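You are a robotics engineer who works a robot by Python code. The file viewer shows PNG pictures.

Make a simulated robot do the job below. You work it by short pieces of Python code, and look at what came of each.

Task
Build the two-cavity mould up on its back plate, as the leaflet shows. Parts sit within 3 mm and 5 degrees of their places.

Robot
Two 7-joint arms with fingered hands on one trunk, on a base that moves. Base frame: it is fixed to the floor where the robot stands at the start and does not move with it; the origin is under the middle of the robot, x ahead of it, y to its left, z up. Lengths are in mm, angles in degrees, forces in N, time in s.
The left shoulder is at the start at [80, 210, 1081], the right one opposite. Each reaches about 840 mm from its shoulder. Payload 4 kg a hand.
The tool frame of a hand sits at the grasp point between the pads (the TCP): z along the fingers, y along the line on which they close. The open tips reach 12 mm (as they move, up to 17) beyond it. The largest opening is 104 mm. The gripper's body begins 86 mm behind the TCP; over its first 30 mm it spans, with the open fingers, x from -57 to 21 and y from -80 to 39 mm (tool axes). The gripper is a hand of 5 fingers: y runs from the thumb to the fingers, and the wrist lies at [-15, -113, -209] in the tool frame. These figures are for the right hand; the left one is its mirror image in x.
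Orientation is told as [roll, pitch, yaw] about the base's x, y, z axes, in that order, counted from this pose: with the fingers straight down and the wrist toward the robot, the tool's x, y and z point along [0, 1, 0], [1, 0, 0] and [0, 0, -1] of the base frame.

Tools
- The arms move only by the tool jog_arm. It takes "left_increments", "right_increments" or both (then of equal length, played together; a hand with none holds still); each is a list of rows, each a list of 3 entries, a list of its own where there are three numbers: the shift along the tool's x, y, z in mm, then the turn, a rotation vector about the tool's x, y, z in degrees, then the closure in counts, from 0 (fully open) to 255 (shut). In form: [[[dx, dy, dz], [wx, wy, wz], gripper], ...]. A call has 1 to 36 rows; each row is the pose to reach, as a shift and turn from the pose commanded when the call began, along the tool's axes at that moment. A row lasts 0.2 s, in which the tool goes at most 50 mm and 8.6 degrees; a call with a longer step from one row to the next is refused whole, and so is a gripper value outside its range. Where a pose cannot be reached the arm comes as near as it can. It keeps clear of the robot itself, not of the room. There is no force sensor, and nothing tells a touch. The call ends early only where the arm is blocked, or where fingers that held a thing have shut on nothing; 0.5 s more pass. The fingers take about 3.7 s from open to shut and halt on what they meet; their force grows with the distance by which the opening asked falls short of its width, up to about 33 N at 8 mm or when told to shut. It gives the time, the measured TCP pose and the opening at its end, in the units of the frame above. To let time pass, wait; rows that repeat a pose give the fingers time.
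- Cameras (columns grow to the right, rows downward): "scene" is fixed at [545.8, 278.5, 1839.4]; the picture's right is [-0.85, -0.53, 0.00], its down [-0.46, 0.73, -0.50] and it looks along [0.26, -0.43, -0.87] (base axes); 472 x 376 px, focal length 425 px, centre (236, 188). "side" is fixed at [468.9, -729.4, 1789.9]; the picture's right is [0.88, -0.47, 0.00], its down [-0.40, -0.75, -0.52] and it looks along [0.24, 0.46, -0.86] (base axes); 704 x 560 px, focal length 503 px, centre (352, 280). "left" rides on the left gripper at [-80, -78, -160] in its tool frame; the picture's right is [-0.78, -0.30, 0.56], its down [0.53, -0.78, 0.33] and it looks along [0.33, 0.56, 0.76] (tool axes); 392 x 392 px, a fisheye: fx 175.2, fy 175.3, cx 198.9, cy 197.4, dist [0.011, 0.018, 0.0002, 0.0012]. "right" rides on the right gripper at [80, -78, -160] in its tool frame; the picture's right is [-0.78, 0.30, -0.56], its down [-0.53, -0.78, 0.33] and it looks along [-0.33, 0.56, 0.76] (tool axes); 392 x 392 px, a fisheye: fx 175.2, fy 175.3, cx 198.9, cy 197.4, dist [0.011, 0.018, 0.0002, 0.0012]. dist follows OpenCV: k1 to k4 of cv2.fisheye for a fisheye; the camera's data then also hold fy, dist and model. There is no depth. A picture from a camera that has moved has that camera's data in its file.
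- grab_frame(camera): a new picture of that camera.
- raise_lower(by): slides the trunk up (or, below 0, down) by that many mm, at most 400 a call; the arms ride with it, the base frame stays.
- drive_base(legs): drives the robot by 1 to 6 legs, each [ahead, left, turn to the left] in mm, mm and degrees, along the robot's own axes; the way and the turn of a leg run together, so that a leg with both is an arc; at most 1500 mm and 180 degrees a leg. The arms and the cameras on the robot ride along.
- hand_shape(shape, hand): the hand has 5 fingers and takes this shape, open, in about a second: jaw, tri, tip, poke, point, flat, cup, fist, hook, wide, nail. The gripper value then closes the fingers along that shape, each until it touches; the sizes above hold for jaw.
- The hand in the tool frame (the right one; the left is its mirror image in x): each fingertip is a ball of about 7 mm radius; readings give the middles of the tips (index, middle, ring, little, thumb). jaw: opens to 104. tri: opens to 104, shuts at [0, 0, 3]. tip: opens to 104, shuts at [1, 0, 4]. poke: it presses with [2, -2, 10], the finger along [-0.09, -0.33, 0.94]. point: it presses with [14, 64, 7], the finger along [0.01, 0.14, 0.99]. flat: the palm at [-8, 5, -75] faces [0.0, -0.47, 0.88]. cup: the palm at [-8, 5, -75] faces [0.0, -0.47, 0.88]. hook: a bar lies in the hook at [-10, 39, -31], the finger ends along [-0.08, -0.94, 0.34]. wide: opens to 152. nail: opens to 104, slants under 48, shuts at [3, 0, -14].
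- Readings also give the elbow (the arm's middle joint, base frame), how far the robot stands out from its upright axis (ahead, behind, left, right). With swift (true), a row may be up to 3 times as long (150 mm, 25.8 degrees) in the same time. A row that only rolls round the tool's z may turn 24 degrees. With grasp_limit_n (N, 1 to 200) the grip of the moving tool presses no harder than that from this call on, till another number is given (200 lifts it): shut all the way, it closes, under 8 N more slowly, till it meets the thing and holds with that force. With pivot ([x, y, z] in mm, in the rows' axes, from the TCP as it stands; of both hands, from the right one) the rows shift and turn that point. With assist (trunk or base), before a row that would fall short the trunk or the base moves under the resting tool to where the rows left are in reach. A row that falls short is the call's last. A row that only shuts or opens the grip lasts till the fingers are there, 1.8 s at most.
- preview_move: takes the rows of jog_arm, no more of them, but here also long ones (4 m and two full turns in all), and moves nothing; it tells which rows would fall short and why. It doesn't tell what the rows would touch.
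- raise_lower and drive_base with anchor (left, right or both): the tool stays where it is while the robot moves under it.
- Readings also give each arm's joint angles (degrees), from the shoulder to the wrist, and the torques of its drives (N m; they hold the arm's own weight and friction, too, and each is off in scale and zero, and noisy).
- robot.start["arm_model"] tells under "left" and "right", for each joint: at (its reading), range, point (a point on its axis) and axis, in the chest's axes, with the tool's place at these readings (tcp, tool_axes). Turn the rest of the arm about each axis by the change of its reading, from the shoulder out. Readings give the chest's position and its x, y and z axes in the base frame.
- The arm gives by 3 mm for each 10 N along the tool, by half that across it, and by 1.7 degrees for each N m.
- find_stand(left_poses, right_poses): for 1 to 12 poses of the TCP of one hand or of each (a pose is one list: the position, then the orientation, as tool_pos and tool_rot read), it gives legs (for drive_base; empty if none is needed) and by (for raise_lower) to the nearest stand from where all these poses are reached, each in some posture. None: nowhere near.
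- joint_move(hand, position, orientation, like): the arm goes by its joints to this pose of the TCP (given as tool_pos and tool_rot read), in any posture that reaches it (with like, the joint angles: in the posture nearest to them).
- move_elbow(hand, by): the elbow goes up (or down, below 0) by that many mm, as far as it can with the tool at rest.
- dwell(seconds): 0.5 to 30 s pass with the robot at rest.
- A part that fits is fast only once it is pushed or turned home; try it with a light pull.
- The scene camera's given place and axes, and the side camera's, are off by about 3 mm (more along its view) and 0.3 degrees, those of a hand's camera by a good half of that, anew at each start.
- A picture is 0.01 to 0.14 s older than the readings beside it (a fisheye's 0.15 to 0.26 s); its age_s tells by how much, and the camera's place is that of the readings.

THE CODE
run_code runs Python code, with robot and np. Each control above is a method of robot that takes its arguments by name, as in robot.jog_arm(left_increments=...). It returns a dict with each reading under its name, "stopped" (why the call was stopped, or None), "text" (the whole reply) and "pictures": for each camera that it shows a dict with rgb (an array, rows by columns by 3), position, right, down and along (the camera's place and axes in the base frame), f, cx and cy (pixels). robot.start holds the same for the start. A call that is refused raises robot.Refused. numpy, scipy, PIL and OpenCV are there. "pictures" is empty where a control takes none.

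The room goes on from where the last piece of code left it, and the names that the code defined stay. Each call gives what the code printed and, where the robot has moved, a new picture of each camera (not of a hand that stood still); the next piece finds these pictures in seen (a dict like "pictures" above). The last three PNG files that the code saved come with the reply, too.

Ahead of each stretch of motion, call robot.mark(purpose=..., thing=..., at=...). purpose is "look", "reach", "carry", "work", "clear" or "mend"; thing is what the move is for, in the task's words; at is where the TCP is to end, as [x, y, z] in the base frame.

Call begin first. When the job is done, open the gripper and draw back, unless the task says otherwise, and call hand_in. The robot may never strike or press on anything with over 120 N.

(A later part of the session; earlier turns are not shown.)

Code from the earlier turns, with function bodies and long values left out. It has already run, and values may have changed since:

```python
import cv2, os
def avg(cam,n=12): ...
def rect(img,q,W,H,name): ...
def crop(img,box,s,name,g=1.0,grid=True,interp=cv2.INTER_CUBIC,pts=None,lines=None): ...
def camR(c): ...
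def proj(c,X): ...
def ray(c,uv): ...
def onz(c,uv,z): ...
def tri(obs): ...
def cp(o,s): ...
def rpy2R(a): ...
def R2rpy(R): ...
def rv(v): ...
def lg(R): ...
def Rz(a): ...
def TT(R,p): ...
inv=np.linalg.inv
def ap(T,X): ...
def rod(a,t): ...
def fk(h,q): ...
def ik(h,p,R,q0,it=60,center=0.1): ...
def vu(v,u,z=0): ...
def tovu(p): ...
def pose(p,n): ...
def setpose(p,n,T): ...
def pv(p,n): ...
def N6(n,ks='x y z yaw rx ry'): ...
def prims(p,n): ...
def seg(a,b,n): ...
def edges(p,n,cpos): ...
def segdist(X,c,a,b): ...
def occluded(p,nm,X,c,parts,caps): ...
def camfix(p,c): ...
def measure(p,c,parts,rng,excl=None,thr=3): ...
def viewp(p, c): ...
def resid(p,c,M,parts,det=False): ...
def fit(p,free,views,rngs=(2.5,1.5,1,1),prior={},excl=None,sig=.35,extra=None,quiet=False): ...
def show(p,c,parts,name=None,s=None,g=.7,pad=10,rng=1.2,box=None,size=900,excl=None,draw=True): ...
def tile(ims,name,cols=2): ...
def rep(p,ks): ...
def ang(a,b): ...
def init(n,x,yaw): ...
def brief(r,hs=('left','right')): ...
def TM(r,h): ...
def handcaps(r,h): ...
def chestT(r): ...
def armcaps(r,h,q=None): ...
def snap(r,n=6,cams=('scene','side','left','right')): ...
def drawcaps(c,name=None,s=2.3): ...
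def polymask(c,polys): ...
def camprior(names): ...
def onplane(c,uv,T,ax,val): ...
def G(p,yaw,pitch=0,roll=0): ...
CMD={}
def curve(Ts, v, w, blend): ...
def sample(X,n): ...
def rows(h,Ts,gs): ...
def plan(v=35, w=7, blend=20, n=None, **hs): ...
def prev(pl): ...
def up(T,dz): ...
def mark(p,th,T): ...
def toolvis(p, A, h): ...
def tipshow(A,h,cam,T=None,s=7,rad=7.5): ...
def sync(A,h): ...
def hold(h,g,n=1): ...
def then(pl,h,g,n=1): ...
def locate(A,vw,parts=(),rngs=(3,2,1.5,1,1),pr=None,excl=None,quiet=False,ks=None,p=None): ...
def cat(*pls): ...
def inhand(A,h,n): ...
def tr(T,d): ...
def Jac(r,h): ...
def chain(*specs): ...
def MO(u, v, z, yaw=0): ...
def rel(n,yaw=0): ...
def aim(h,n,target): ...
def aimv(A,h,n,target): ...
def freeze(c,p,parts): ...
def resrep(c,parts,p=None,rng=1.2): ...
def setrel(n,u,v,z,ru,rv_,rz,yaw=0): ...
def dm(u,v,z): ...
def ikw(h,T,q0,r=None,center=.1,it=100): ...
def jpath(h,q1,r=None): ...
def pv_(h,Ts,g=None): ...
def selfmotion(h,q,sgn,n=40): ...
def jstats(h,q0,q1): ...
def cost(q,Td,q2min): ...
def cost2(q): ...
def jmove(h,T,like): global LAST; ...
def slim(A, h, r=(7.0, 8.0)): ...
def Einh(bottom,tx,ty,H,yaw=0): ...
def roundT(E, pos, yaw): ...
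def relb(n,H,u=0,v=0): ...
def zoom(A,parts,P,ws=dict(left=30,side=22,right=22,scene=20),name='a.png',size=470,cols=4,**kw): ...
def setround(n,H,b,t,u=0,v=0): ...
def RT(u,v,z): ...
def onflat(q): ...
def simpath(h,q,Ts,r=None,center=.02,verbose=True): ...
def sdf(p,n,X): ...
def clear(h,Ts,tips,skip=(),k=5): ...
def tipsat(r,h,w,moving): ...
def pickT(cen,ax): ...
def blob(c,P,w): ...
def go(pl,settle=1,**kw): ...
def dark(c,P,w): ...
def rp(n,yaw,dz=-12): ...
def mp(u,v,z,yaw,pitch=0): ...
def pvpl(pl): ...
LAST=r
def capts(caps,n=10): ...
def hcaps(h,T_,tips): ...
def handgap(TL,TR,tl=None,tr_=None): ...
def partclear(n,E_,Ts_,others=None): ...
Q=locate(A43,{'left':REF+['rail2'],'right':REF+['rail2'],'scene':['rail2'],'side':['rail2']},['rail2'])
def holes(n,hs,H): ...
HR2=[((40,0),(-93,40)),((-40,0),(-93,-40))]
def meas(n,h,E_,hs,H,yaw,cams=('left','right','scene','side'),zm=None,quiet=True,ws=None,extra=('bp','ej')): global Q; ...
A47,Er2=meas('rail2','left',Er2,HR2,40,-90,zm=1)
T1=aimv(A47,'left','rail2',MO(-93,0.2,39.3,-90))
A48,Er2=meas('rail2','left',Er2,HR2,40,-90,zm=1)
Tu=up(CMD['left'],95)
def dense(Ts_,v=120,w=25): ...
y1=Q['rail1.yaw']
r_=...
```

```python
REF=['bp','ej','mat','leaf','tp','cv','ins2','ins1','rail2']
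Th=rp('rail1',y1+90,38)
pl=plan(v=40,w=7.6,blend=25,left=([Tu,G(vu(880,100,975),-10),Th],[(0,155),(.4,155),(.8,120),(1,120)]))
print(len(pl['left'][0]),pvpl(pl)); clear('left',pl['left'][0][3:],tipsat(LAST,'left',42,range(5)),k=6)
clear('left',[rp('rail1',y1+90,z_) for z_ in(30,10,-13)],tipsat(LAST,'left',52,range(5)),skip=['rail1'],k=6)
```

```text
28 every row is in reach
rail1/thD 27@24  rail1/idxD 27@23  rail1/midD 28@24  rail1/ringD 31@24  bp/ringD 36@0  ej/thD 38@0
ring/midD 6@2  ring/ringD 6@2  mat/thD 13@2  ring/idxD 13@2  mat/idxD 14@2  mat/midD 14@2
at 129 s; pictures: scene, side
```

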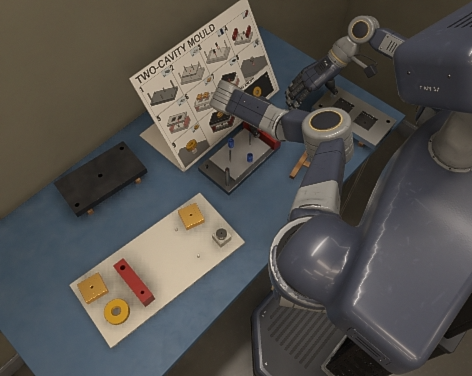

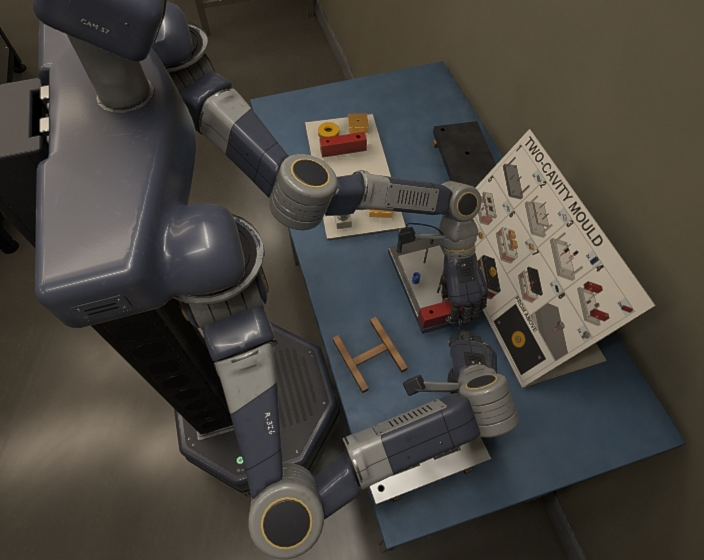

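```python
mark('clear','rail',Tu)
r=go(hold('left',158,1),settle=0)
mark('reach','rail',rp('rail1',y1+90,-13))
pl=plan(v=40,w=7.6,blend=22,left=([Tu,G(vu(880,100,975),-10),Th],[(0,158),(.4,158),(.7,138),(1,138)]))
r=go(pl,settle=1)
A49=snap(r)
Q=locate(A49,{'left':REF+['bush','ring','rail1'],'right':REF,'scene':['rail1','rail2','bp','ej'],'side':['rail1','rail2','bp','ej']},['rail1','rail2'],ks='x y z yaw',rngs=(5,3,2,1.5,1,1))
rel('rail2',-90); E=inhand(A49,'left','rail1')
```

```text
t 130.3 stopped None base [436.5, -133.6, -11.1] chest [438.5, -137.2, 1240.0]
left [876.0, -394.4, 865.0] [-1.5, 0.0, -103.8] w 38.8 jaw 
  tips [[-6.6, 26.9, 4.4], [10.7, 27.0, 4.0], [26.6, 26.8, 0.4], [41.4, 29.7, -13.1], [0.3, -27.8, 2.9]] 
  q [-56.9, 77.7, 107.3, 49.2, -52.4, -72.5, -99.7] tau [0.59, 16.11, -3.08, -0.16, 0.81, -0.12, 0.05] elbow [647.9, -221.3, 1180.9]
   left meas-cmd [-0.69  1.47 -2.45] [0.5  0.06 0.22]
!! ["left joints allow a turn about the tool's z of: [30.0, -70.0]"]
t 137.9 stopped None base [436.5, -133.7, -11.1] chest [438.8, -136.4, 1238.0]
left [915.3, 149.1, 906.1] [0.1, 0.0, 73.9] w 46.0 jaw 
  tips [[-5.5, 29.3, 3.5], [11.9, 31.2, 3.6], [27.8, 31.0, -0.2], [41.3, 33.6, -13.1], [-0.8, -33.1, 3.1]] 
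  q [-47.4, 68.8, 101.7, 104.3, -85.1, -51.7, 31.9] tau [0.96, 8.96, -4.6, 2.5, -0.22, 0.82, 0.08] elbow [688.2, -191.1, 1135.8]
   left meas-cmd [ 0.78  0.72 -1.26] [0.03 0.1  0.02]
!! ["left joints allow a turn about the tool's z of: [120.0, -150.0]"]
fit n [574, 1612, 358, 568] rms px [0.314, 0.169, 0.146, 0.174]
  rail1 [914.53 148.47 869.56 -16.31   0.     0.  ] sd [0.12 0.11 0.25 0.11 0.   0.  ]
  rail2 [ 875.25 -394.16  879.47  -11.63    0.      0.  ] sd [0.13 0.07 0.12 0.1  0.   0.  ]
  L49 [-0.41 -2.33 -0.66  0.06  0.16 -0.03] sd [0.21 0.19 0.16 0.02 0.04 0.05]
  R49 [ 0.19 -0.7   1.03  0.02 -0.02  0.02] sd [0.09 0.08 0.05 0.01 0.01 0.01]
  tool left [915.76 150.65 906.4 ] [ 0.18 -0.03 73.89] vis-cmd [ 1.24  2.27 -0.96] [0.08 0.16 0.01]
  tool right [ 788.43 -529.42  904.4 ] [-0.03 -0.14 54.08] vis-cmd [ 0.11  0.74 -0.6 ] [ 0.1  -0.11  0.08]
rail2 u -93.19 v -0.76 z 40.17 rot about u 0.00 v -0.00 z -0.39
in hand rail1 [ 0.47 -2.46 36.84] tilt [0.18 0.03] xdir -179.8
at 138 s; pictures: scene, left, side
```

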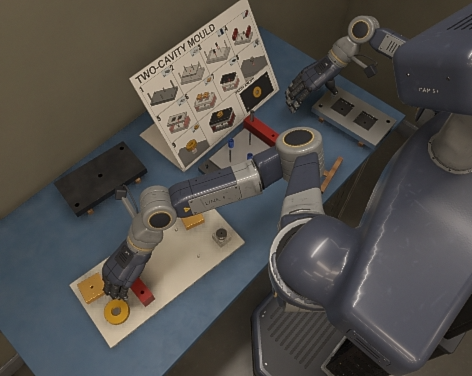

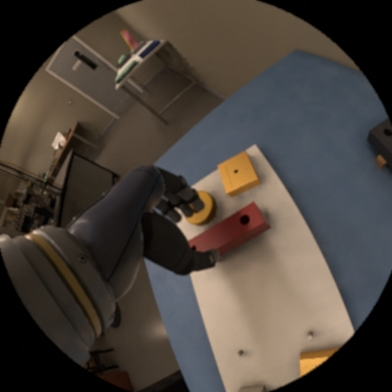

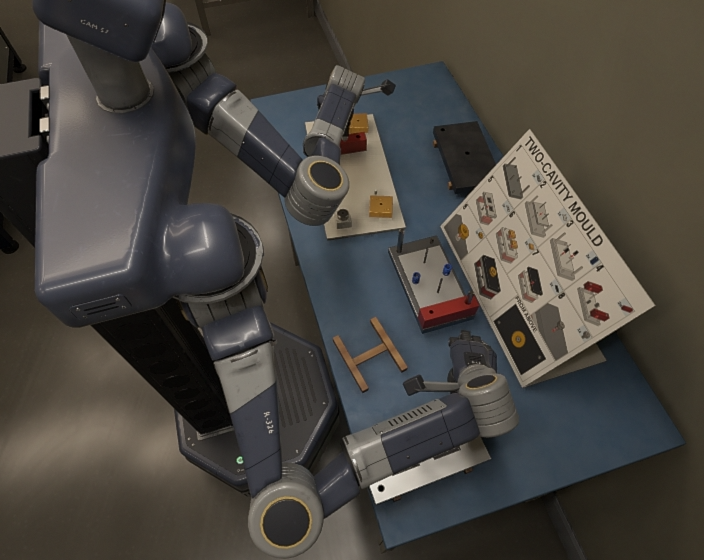

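```python
def toolgrid(A,h,x,box,ys,zs,size=900,g=.5):
    cc=camfix(Q,A[h]); Tv=toolvis(Q,A,h); s=size/(box[2]-box[0])
    Ls=[proj(cc,ap(Tv,np.array([[x,y,z_] for z_ in np.linspace(zs[0],zs[-1],20)]))) for y in ys]+[proj(cc,ap(Tv,np.array([[x,y,z_] for y in np.linspace(ys[0],ys[-1],20)]))) for z_ in zs]
    o=crop(A[h]['avg'],box,s,None,g,grid=False); o2=crop(A[h]['avg'],box,s,None,g,grid=False,lines=Ls); o=(o*.6+o2*.4).astype(np.uint8)
    for y in ys:
        p_=(proj(cc,ap(Tv,[x,y,zs[-1]]))-box[:2])*s; cv2.putText(o,'y%d'%y,(int(p_[0]),int(p_[1])),0,.5,(255,255,0),1)
    for z_ in zs:
        p_=(proj(cc,ap(Tv,[x,ys[-1],z_]))-box[:2])*s; cv2.putText(o,'z%d'%z_,(int(p_[0]),int(p_[1])),0,.5,(0,255,255),1)
    return o
tile([toolgrid(A48,'left',-9,np.array([115,140,225,250]),range(0,71,10),range(-90,11,10)),toolgrid(A49,'right',9,np.array([170,130,280,240]),range(20,91,10),range(-90,11,10))],'a.png',2)
```

```text
at 138 s; pictures: a.png
```

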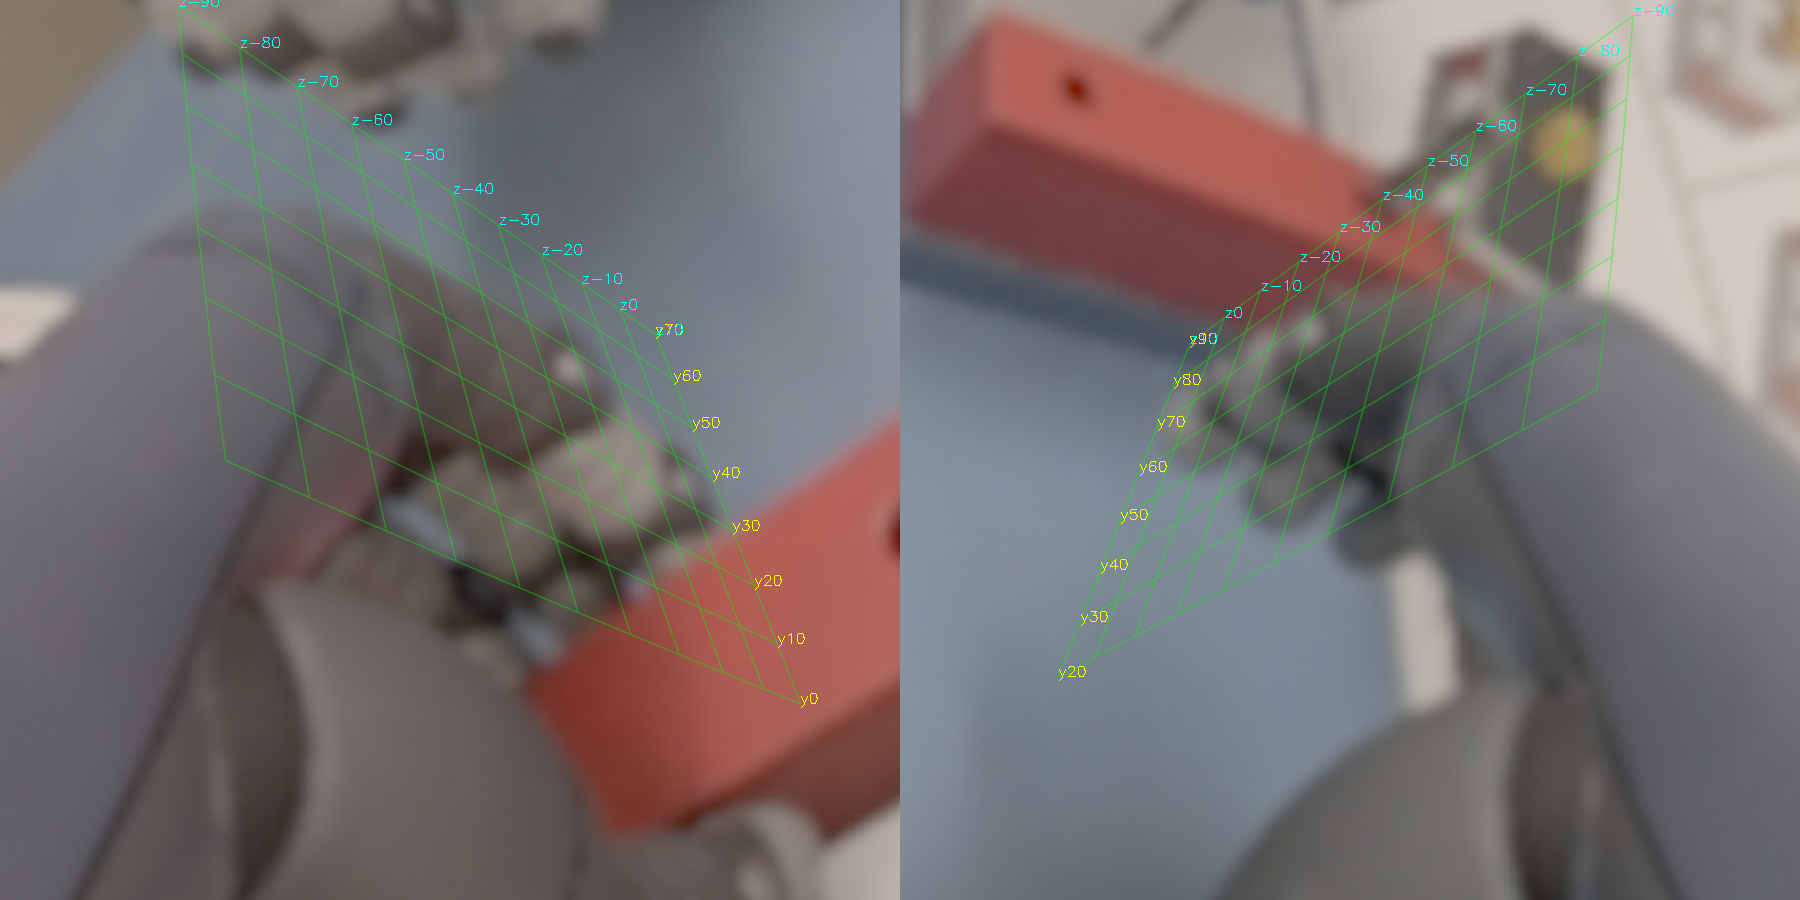

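```python
sync(A49,'left')
Tg=G(pose(Q,'rail1')[:3,3]+[0,0,-13.5],Q['rail1.yaw']+90,-3)
E0=inv(Tg)@pose(Q,'rail1')@TT(Rz(3.5),[0,0,0])
seq=[Tg,up(Tg,55),G(vu(880,150,975),-10),MO(93,0,131,90)@inv(E0),MO(93,0,40,90)@inv(E0)]
txt=pv_('left',dense([CMD['left']]+seq)); print(txt,R2rpy(seq[-1][:3,:3]))
assert txt.startswith('every')
r=go(plan(n=7,left=([Tg],[(0,138),(.6,140),(1,158)])),settle=1)
A50=snap(r); slim(A50,'left')
Q=locate(A50,{'left':REF+['bush','ring','rail1']},[]); E=inhand(A50,'left','rail1')
```

```text
every row is in reach [   0.     -3.   -104.75]
t 139.7 stopped None base [436.5, -133.7, -11.1] chest [439.1, -134.5, 1240.0]
left [912.7, 146.1, 856.1] [0.1, -2.9, 73.9] w 40.4 jaw 
  tips [[-6.2, 26.1, 4.4], [11.3, 26.6, 3.3], [27.2, 26.3, -0.2], [41.9, 30.3, -12.9], [0.1, -27.9, 2.5]] 
  q [-50.8, 61.8, 107.4, 99.2, -84.3, -46.3, 41.4] tau [1.3, 8.35, -4.3, 3.63, -0.26, 0.76, -0.04] elbow [662.6, -187.5, 1107.6]
   left meas-cmd [-1.83 -2.37  0.04] [-0.07  0.12  0.21]
!! ["left joints allow a turn about the tool's z of: [140.0, -140.0]"]
fit n [424] rms px [0.292]
  L50 [ 0.74 -2.16 -0.48  0.02  0.02  0.02] sd [0.22 0.12 0.11 0.03 0.03 0.05]
  tool left [914.51 147.97 855.6 ] [ 0.08 -2.84 73.92] vis-cmd [-0.02 -0.49 -0.46] [-0.13  0.13  0.24]
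in hand rail1 [  0.14   1.17 -13.91] tilt [0.08 2.84] xdir -179.77
at 140 s; pictures: scene, left, side
```

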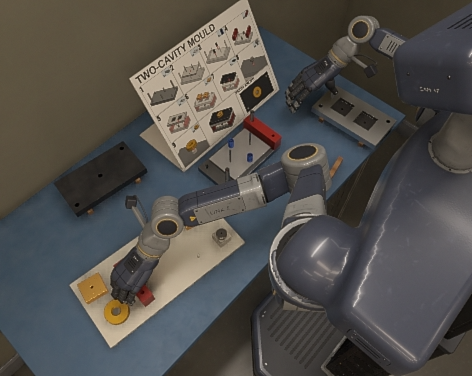

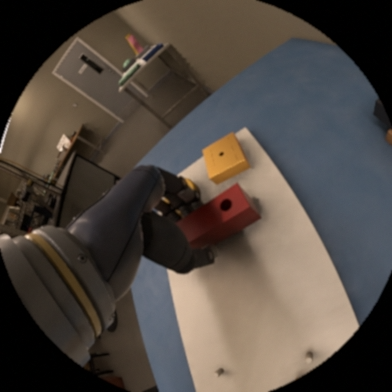

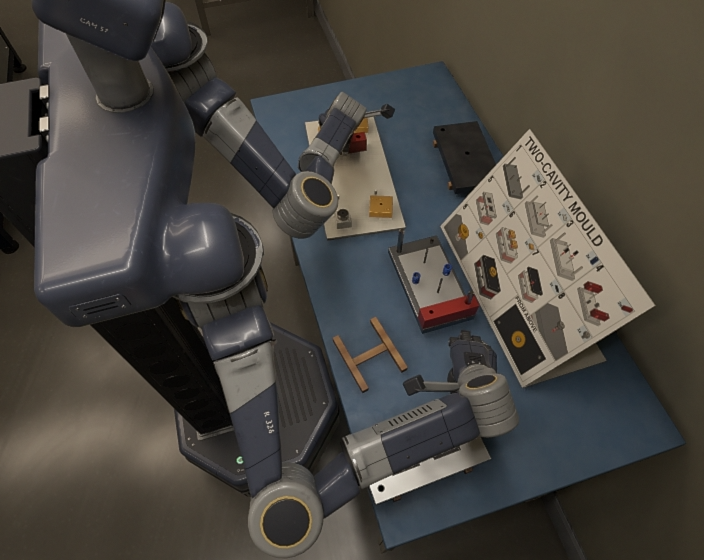

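```python
r=go(hold('left',215,1),settle=0,grasp_limit_n=25)
mark('carry','rail',MO(93,0,40,90)@inv(E0))
r=go(plan(v=8,left=([up(CMD['left'],18)],None)),settle=1)
A51=snap(r); slim(A51,'left'); Q['rail1.z']+=16.5; Q['rail1.yaw']+=3.5
Q=locate(A51,{'left':REF+['bush','ring','rail1'],'scene':['rail1'],'side':['rail1']},['rail1'],rngs=(5,3,2,1.5,1,1))
Er1=inhand(A51,'left','rail1')
zoom(A51,['rail1'],pose(Q,'rail1')[:3,3]-[0,0,14],ws=dict(left=70,side=45,scene=40),size=500,rng=0,cols=3)
Thov=MO(93,0,131,90)@inv(Er1)
v1=up(CMD['left'],45); v2=G(vu(880,170,975),-15,-3); v3=tr(Thov,dm(25,-5,14))
pl=plan(v=32,w=7.3,blend=25,left=([v1,v2,v3,Thov],None)); print(len(pl['left'][0]),pvpl(pl))
partclear('rail1',Er1,pl['left'][0])
```

```text
t 140.8 stopped None base [436.5, -133.7, -11.1] chest [439.0, -134.4, 1240.0]
left [912.3, 146.5, 855.7] [0.2, -2.8, 74.0] w 24.5 jaw 
  tips [[-5.7, 19.7, 4.3], [11.5, 20.5, 3.1], [26.5, 18.7, 0.9], [42.9, 18.8, -12.0], [-1.6, -19.4, 2.3]] 
  q [-50.8, 61.7, 107.4, 99.3, -84.2, -46.2, 41.3] tau [1.0, 8.95, -4.85, 3.59, -0.18, 0.81, 0.03] elbow [662.6, -187.5, 1107.6]
   left meas-cmd [-2.23 -1.97 -0.36] [-0.14  0.25  0.32]
!! ["left joints allow a turn about the tool's z of: [140.0, -140.0]"]
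t 142.3 stopped None base [436.5, -133.7, -11.1] chest [439.5, -134.2, 1240.0]
left [912.5, 147.3, 873.3] [0.2, -2.8, 74.1] w 23.7 jaw 
  tips [[-5.7, 19.7, 4.3], [11.6, 19.3, 3.3], [26.5, 18.7, 0.9], [42.0, 17.9, -12.0], [-1.0, -18.8, 3.2]] 
  q [-50.9, 63.5, 105.4, 101.5, -84.9, -48.2, 39.4] tau [0.27, 9.47, -5.94, 3.94, -0.56, 0.97, 0.05] elbow [665.1, -193.4, 1113.0]
   left meas-cmd [-2.03 -1.17 -0.76] [-0.14  0.25  0.42]
!! ["left joints allow a turn about the tool's z of: [130.0, -140.0]"]
fit n [430, 42, 61] rms px [0.244, 0.166, 0.182]
  rail1 [915.03 147.8  888.29 -12.58   0.73  -0.22] sd [0.12 0.18 0.25 0.2  0.29 0.32]
  L51 [ 0.94 -0.43 -0.58  0.   -0.01  0.01] sd [0.24 0.21 0.17 0.03 0.04 0.05]
  tool left [913.94 147.75 874.14] [ 0.15 -2.92 73.94] vis-cmd [-0.59 -0.72  0.08] [-0.04  0.17  0.26]
in hand rail1 [ -0.99   1.07 -14.12] tilt [0.33 2.18] xdir 176.51
29 every row is in reach
mat 26 | ring 43 | ring 59 | ring 69 | mat 75 | mat 80 | mat 84 | mat 89 | ins2 92 | ins2 88 | ins2 87 | ins2 89 | ins2 93 | ins2 98 | bush 99 | bush 97 | bush 95 | bp 94 | bp 83 | bp 73 | bp 65 | bp 58 | bp 52 | bp 45 | bp 38 | bp 31 | bp 24 | bp 17 | bp 14
at 142 s; pictures: scene, left, side, a.png
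```

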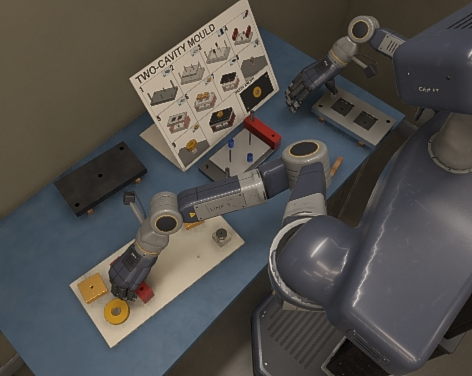

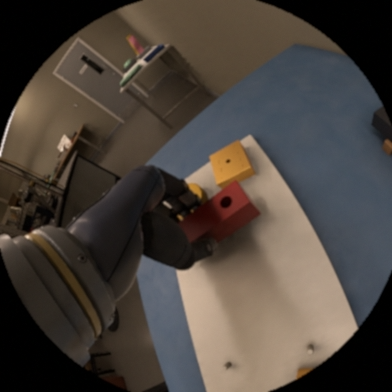

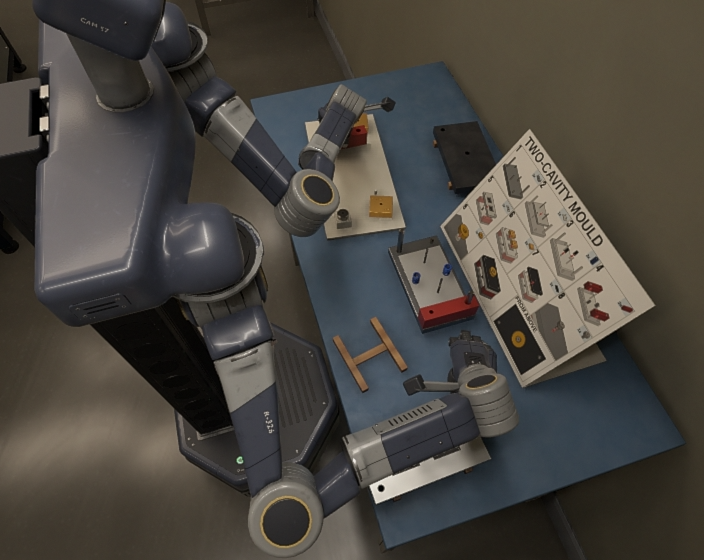

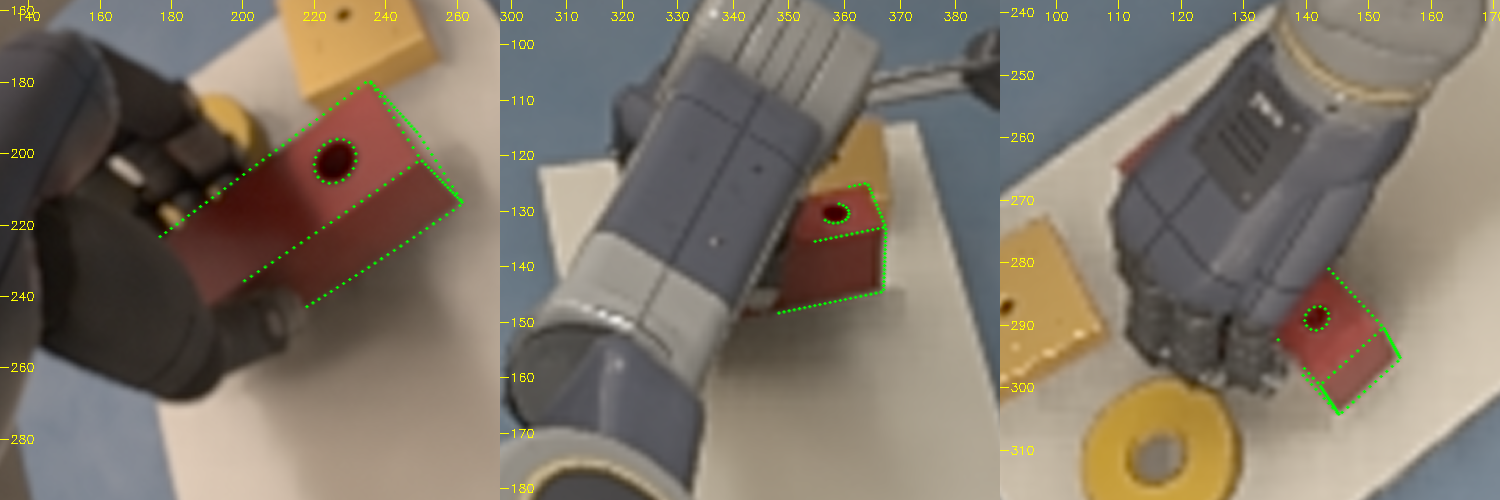

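```python
print(pv(Q,'bp'),pv(Q,'ej'))
Qt=locate(A51,{'right':REF,'scene':['rail2','bp','ej'],'side':['rail2','bp','ej']},['bp','ej','rail2'],ks='x y yaw')
r=go(pl,settle=2)
HR1=[((40,0),(93,-40)),((-40,0),(93,40))]
A52,Er1=meas('rail1','left',Er1,HR1,40,90,zm=1)
```

```text
[ 894.18 -302.91  839.3    78.75    0.      0.  ] [ 894.11 -303.04  850.97 -101.48    0.06    0.05]
fit n [1611, 405, 523] rms px [0.163, 0.149, 0.177]
  bp [ 894.26 -303.06  839.3    78.83    0.      0.  ] sd [0.14 0.14 0.   0.07 0.   0.  ]
  ej [ 893.9  -303.03  850.97 -101.49    0.06    0.05] sd [0.07 0.09 0.   0.08 0.   0.  ]
  rail2 [ 875.32 -394.16  879.47  -11.65    0.      0.  ] sd [0.11 0.06 0.   0.1  0.   0.  ]
  R51 [ 0.16 -0.71  0.94  0.02 -0.02  0.03] sd [0.09 0.08 0.05 0.01 0.01 0.01]
  tool right [ 788.55 -529.33  904.45] [-0.03 -0.14 54.08] vis-cmd [ 0.22  0.83 -0.55] [ 0.09 -0.11  0.08]
t 149.0 stopped None base [436.5, -133.7, -11.1] chest [439.9, -137.3, 1239.9]
left [911.7, -213.4, 953.8] [0.2, -2.0, -104.9] w 23.6 jaw 
  tips [[-5.7, 19.7, 4.3], [11.6, 19.3, 3.3], [26.5, 18.7, 0.9], [42.8, 18.2, -12.3], [0.5, -18.3, 3.0]] 
  q [-50.0, 68.2, 79.9, 79.4, -30.3, -112.5, -111.3] tau [0.57, 15.31, -4.35, 2.52, 1.2, -0.43, 0.11] elbow [673.3, -194.8, 1126.2]
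   left meas-cmd [-1.79 -1.94 -2.35] [ 0.21  0.08 -0.17]
!! ["left joints allow a turn about the tool's z of: [80.0, -260.0]"]
vis-cmd [-2.18 -0.51 -1.34] [ 0.13  0.   -0.12]
in hand rail1 [ -0.8    0.73 -13.78] tilt [-0.81  1.62] xdir 176.96
rail1 u 92.36 v -1.82 z 129.30 rot about u -1.07 v -0.50 z -0.53
  hole for (93, -40) bottom du -0.62 dv -1.06 z 88.56   top du -0.27 dv -1.81
  hole for (93, 40) bottom du -1.36 dv -1.08 z 90.06   top du -1.00 dv -1.82
at 149 s; pictures: scene, left, side, a.png
```

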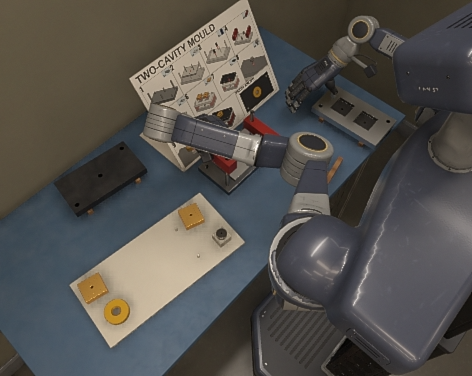

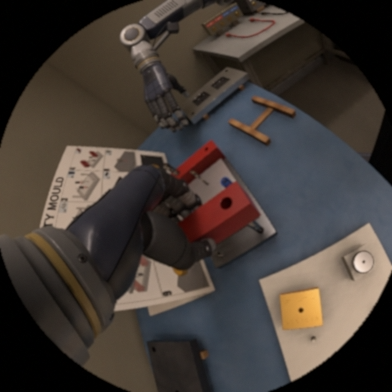

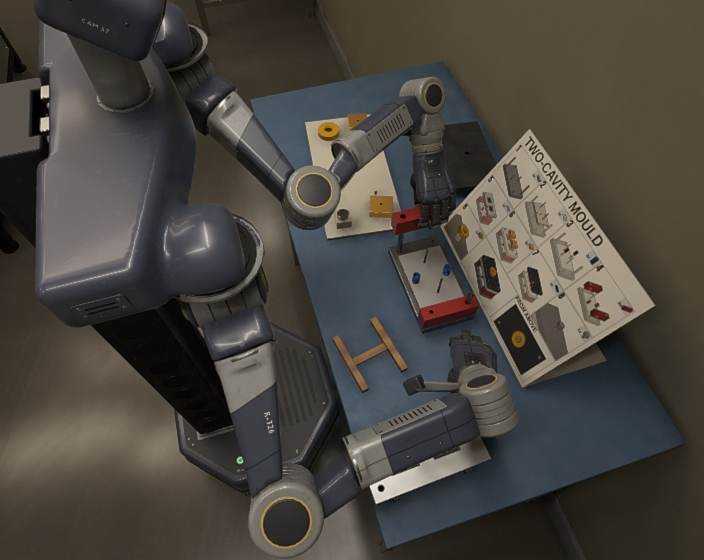

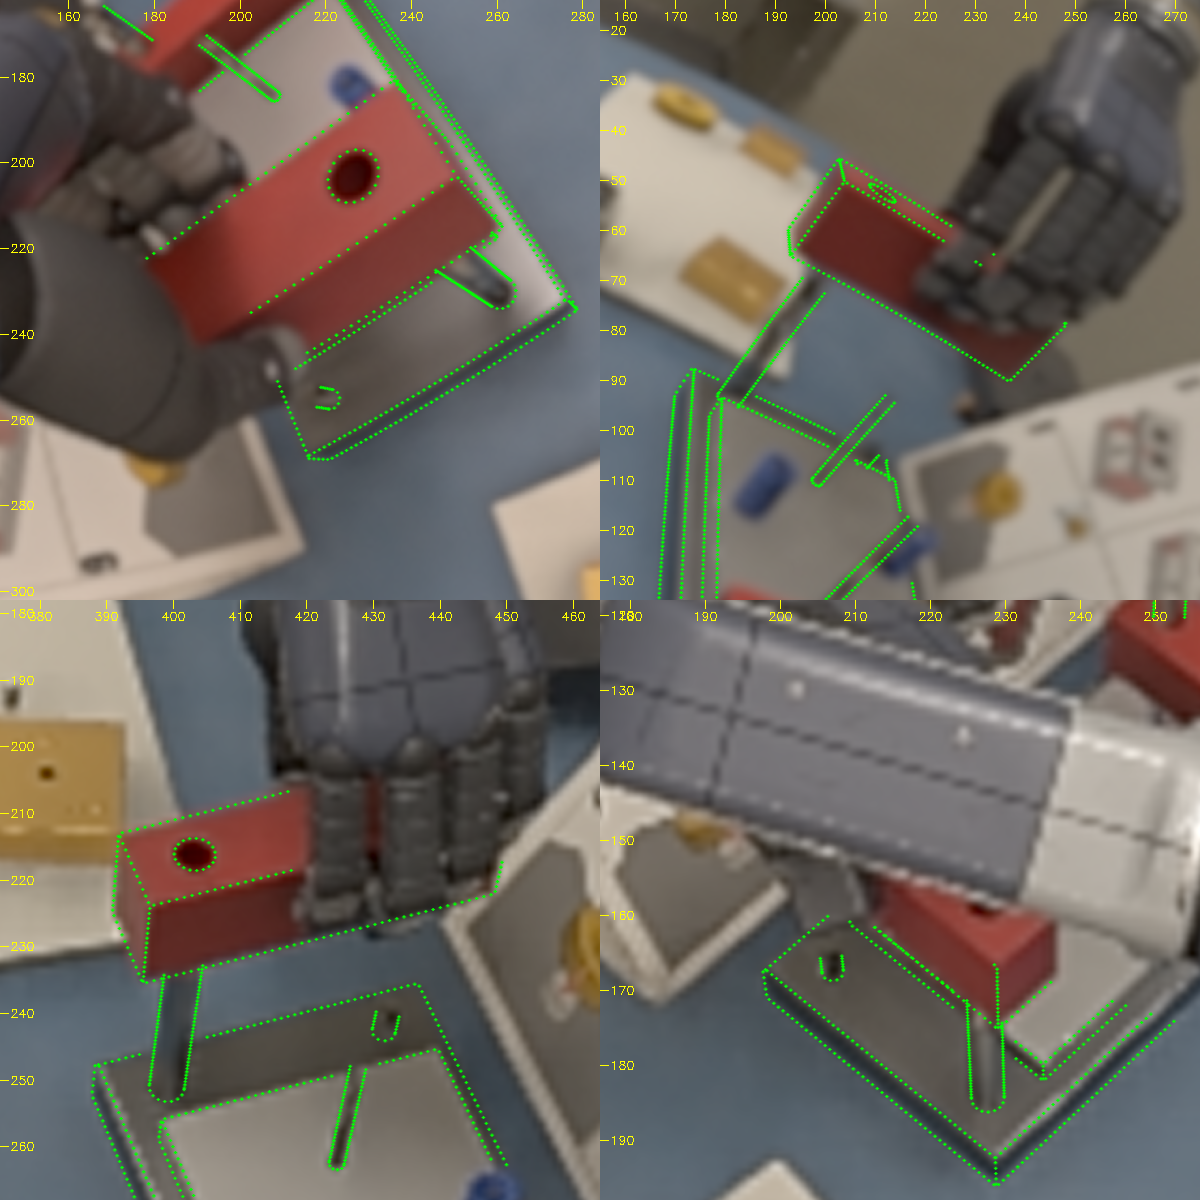

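```python
T1=aimv(A52,'left','rail1',MO(93-.2,-.6,119.5,90))
r=go(plan(v=5,left=([T1],None)),settle=1)
A53,Er1=meas('rail1','left',Er1,HR1,40,90)
```

```text
t 151.0 stopped None base [436.5, -133.7, -11.1] chest [440.0, -137.3, 1239.9]
left [913.2, -211.9, 946.0] [-0.8, -1.6, -104.2] w 23.6 jaw 
  tips [[-5.7, 19.7, 4.3], [11.0, 18.1, 4.3], [27.8, 19.4, 1.2], [42.8, 18.2, -12.3], [-0.2, -19.6, 3.1]] 
  q [-49.5, 67.4, 80.3, 78.0, -30.2, -111.5, -110.4] tau [0.73, 14.54, -4.56, 2.72, 1.15, -0.58, 0.02] elbow [674.4, -193.6, 1125.9]
   left meas-cmd [-1.34 -0.81 -0.33] [ 0.14 -0.   -0.03]
!! ["left joints allow a turn about the tool's z of: [80.0, -250.0]"]
vis-cmd [-2.21 -0.78 -1.23] [ 0.09 -0.05  0.05]
in hand rail1 [ -0.52   0.52 -14.04] tilt [-0.04  2.05] xdir 177.07
rail1 u 92.74 v -0.31 z 119.85 rot about u 0.69 v 0.45 z 0.03
  hole for (93, -40) bottom du 0.03 dv -0.78 z 80.33   top du -0.28 dv -0.30
  hole for (93, 40) bottom du 0.08 dv -0.79 z 79.38   top du -0.23 dv -0.31
at 151 s; pictures: scene, left, side
```

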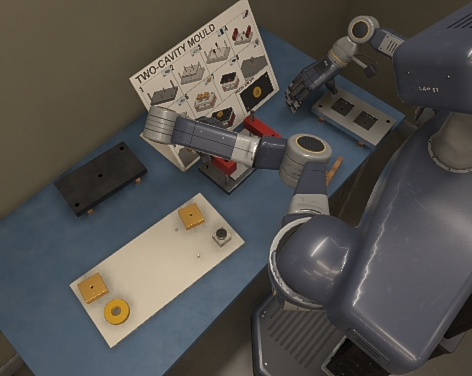

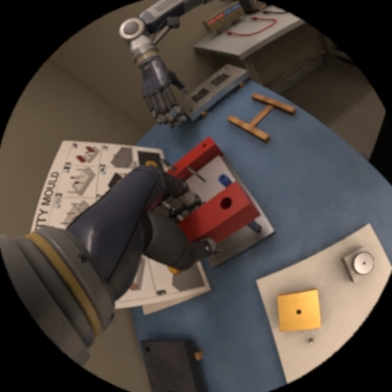

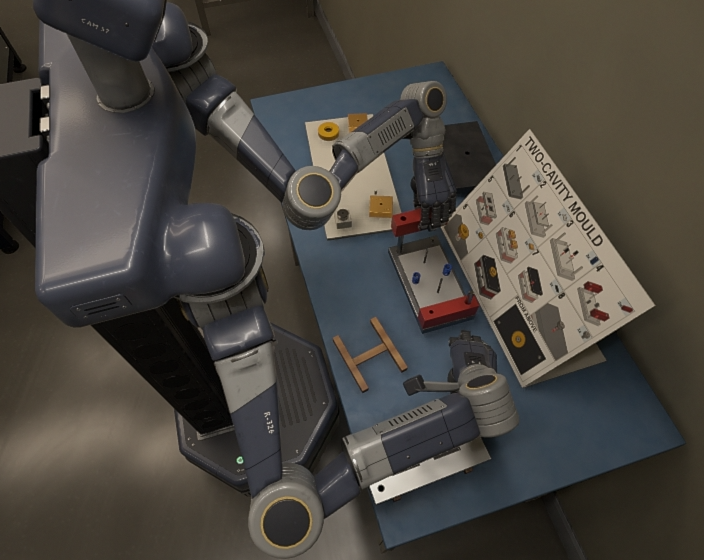

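```python
setrel('rail1',92.8,-.35,119.85,.35,.25,0,90)
T1=aimv(A53,'left','rail1',MO(93,0,109,90))
r=go(plan(v=4,left=([T1],None)),settle=1)
A54,Er1=meas('rail1','left',Er1,HR1,40,90)
```

```text
t 152.3 stopped None base [436.5, -133.7, -11.1] chest [439.9, -137.4, 1239.9]
left [912.1, -211.1, 934.5] [-0.7, -1.9, -104.0] w 23.6 jaw 
  tips [[-5.7, 19.7, 4.3], [11.0, 18.1, 4.3], [27.8, 19.4, 1.2], [42.8, 18.2, -12.3], [0.0, -19.3, 2.2]] 
  q [-49.4, 66.2, 81.1, 77.7, -29.0, -110.4, -111.1] tau [0.76, 14.7, -4.34, 2.54, 0.99, -0.52, 0.06] elbow [672.1, -189.3, 1116.9]
   left meas-cmd [-2.89 -0.06 -0.99] [0.14 0.27 0.17]
!! ["left joints allow a turn about the tool's z of: [80.0, -250.0]"]
vis-cmd [-2.28  0.02 -0.27] [-0.    0.07  0.18]
in hand rail1 [ -0.51   0.7  -13.8 ] tilt [-0.05  1.82] xdir 176.58
rail1 u 93.55 v -0.15 z 109.73 rot about u 0.44 v -0.15 z 0.66
  hole for (93, -40) bottom du -0.02 dv -0.45 z 70.04   top du 0.08 dv -0.15
  hole for (93, 40) bottom du 0.90 dv -0.46 z 69.43   top du 1.01 dv -0.16
at 152 s; pictures: scene, left, side
```

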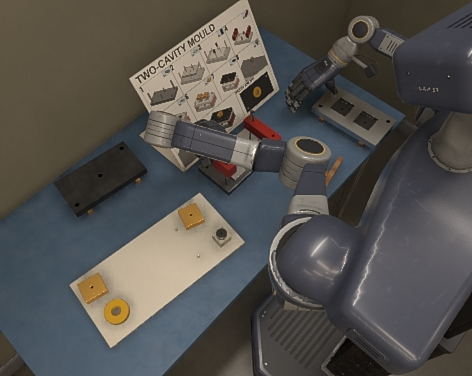

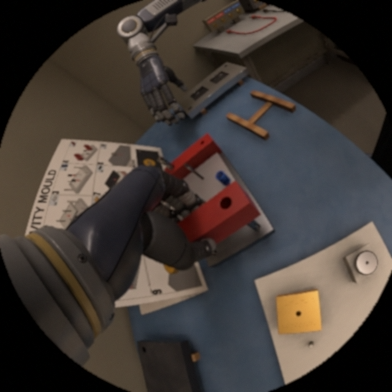

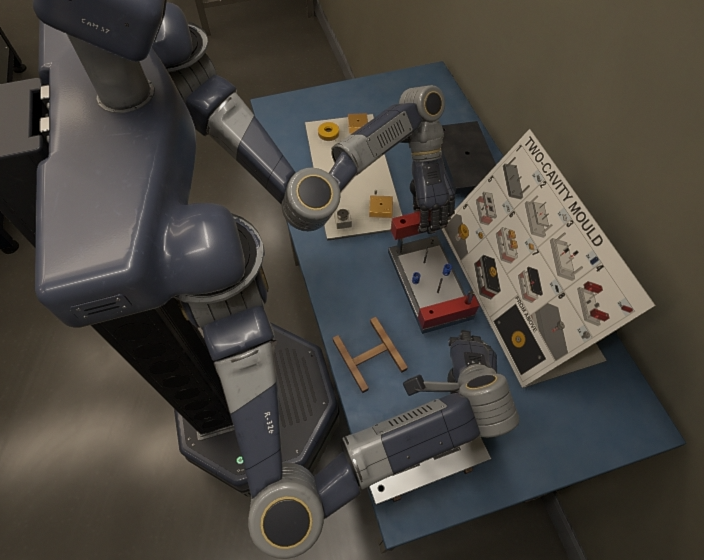

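```python
setrel('rail1',93.45,-.2,109.7,.2,0,.5,90)
T1=aimv(A54,'left','rail1',MO(93,0,56,90))
r=go(plan(v=8,left=([T1],None)),settle=1)
A55,Er1=meas('rail1','left',Er1,HR1,40,90,zm=1)
```

```text
t 154.4 stopped None base [436.5, -133.7, -11.1] chest [440.0, -137.2, 1239.9]
left [913.8, -210.9, 879.7] [-0.7, -2.0, -104.5] w 23.6 jaw 
  tips [[-5.7, 19.7, 4.3], [10.3, 19.1, 2.5], [27.9, 18.0, 0.3], [42.8, 18.2, -12.3], [0.2, -19.4, 2.8]] 
  q [-48.9, 61.4, 84.6, 72.8, -26.1, -104.0, -113.5] tau [0.44, 14.3, -4.11, 3.38, 1.12, -0.49, 0.06] elbow [669.5, -179.1, 1094.3]
   left meas-cmd [-1.35  0.63 -2.09] [0.09 0.49 0.17]
!! ["left joints allow a turn about the tool's z of: [90.0, -110.0]"]
vis-cmd [-2.06 -0.66 -0.65] [0.12 0.34 0.17]
in hand rail1 [ -1.6    0.43 -13.98] tilt [-0.63  1.34] xdir 176.68
rail1 u 92.79 v -0.60 z 55.84 rot about u -0.03 v -0.58 z 0.06
  hole for (93, -40) bottom du -0.66 dv -0.58 z 15.82   top du -0.25 dv -0.60
  hole for (93, 40) bottom du -0.58 dv -0.58 z 15.86   top du -0.17 dv -0.60
at 154 s; pictures: scene, left, side, a.png
```

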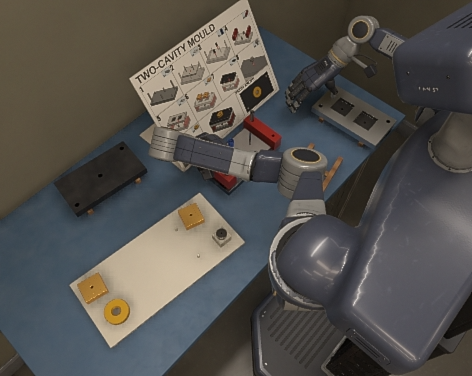

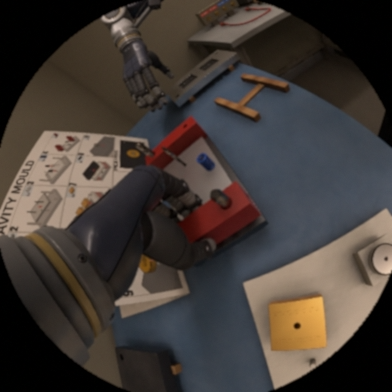

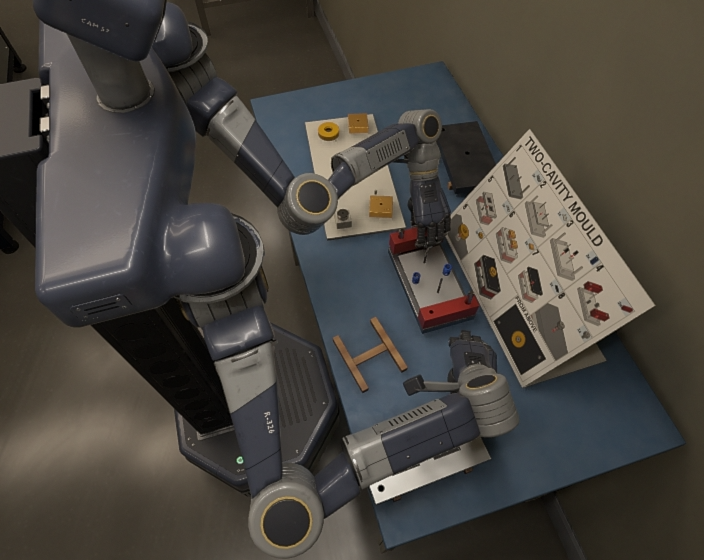

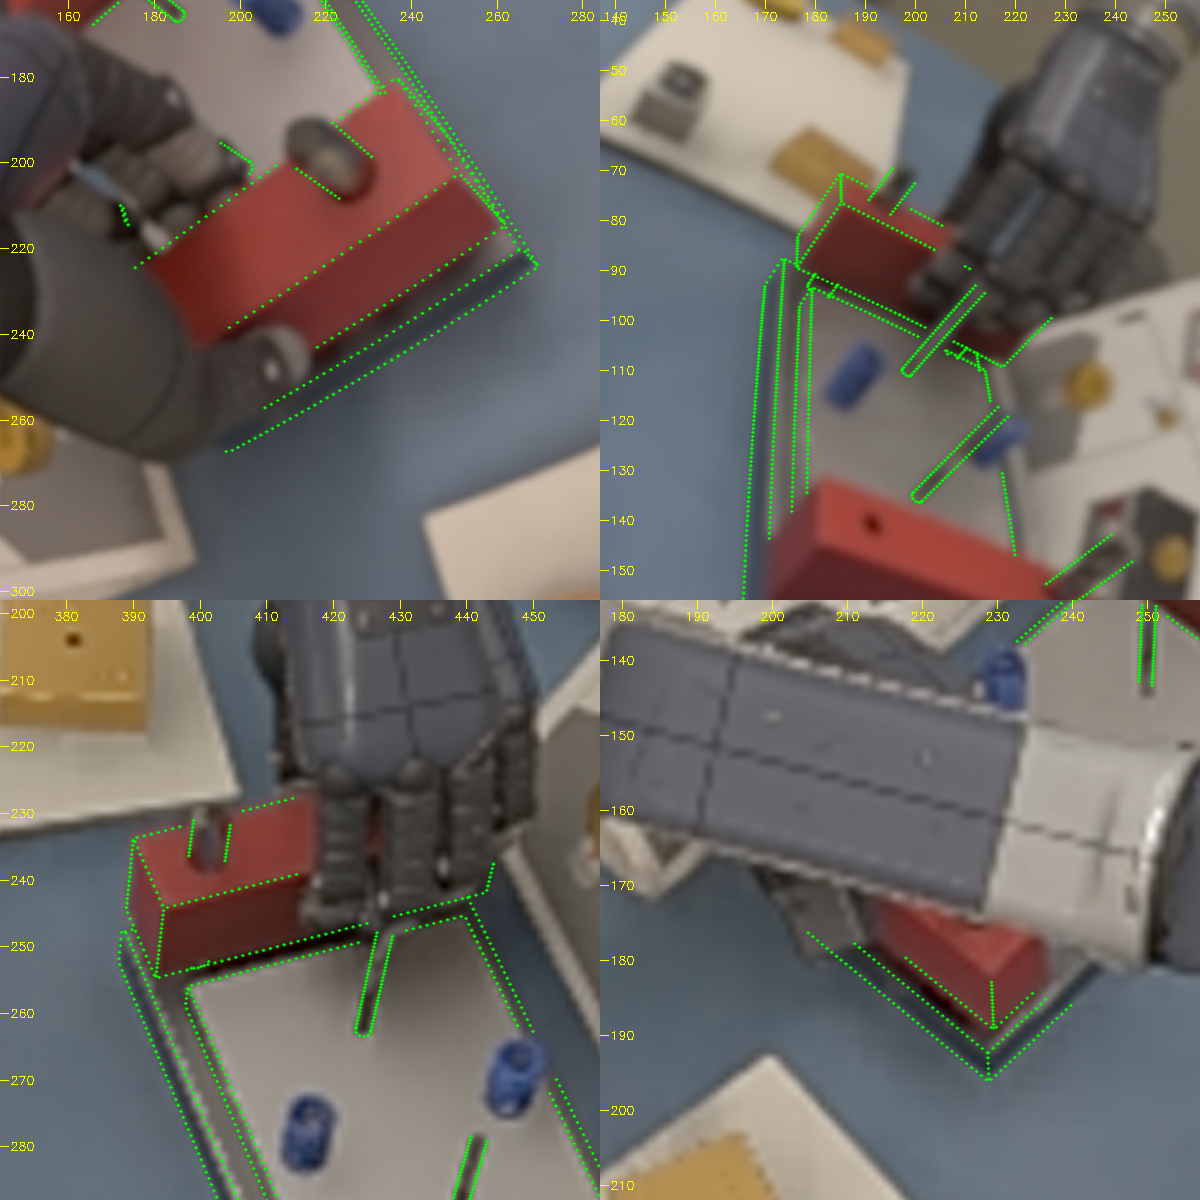

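```python
T1=tr(CMD['left'],dm(.1,0,-16.4))
r=go(plan(v=5,left=([T1],None)),settle=1)
A56,Er1=meas('rail1','left',Er1,HR1,40,90,zm=0)
```

```text
t 156.1 stopped None base [436.5, -133.7, -11.1] chest [439.9, -137.3, 1240.0]
left [914.4, -212.7, 865.3] [-0.7, -1.9, -104.4] w 23.1 jaw 
  tips [[-5.7, 19.7, 4.3], [10.3, 19.1, 2.5], [27.9, 18.0, 0.3], [41.6, 18.3, -12.6], [0.2, -19.4, 2.8]] 
  q [-48.5, 60.1, 85.1, 71.1, -25.1, -102.3, -113.9] tau [0.92, 14.48, -4.08, 3.4, 1.05, -0.53, 0.06] elbow [667.0, -176.4, 1090.0]
   left meas-cmd [-0.77 -1.27 -0.09] [0.18 0.46 0.27]
!! ["left joints allow a turn about the tool's z of: [90.0, -100.0]"]
vis-cmd [-1.82 -0.41  0.09] [0.14 0.32 0.18]
in hand rail1 [ -1.3    0.   -14.47] tilt [-1.42  3.7 ] xdir 176.45
rail1 u 93.60 v -0.10 z 40.65 rot about u -0.97 v 1.74 z 0.35
  hole for (93, -40) bottom du 1.58 dv 0.59 z -0.00   top du 0.36 dv -0.09
  hole for (93, 40) bottom du 2.04 dv 0.57 z 1.36   top du 0.83 dv -0.10
at 156 s; pictures: scene, left, side
```

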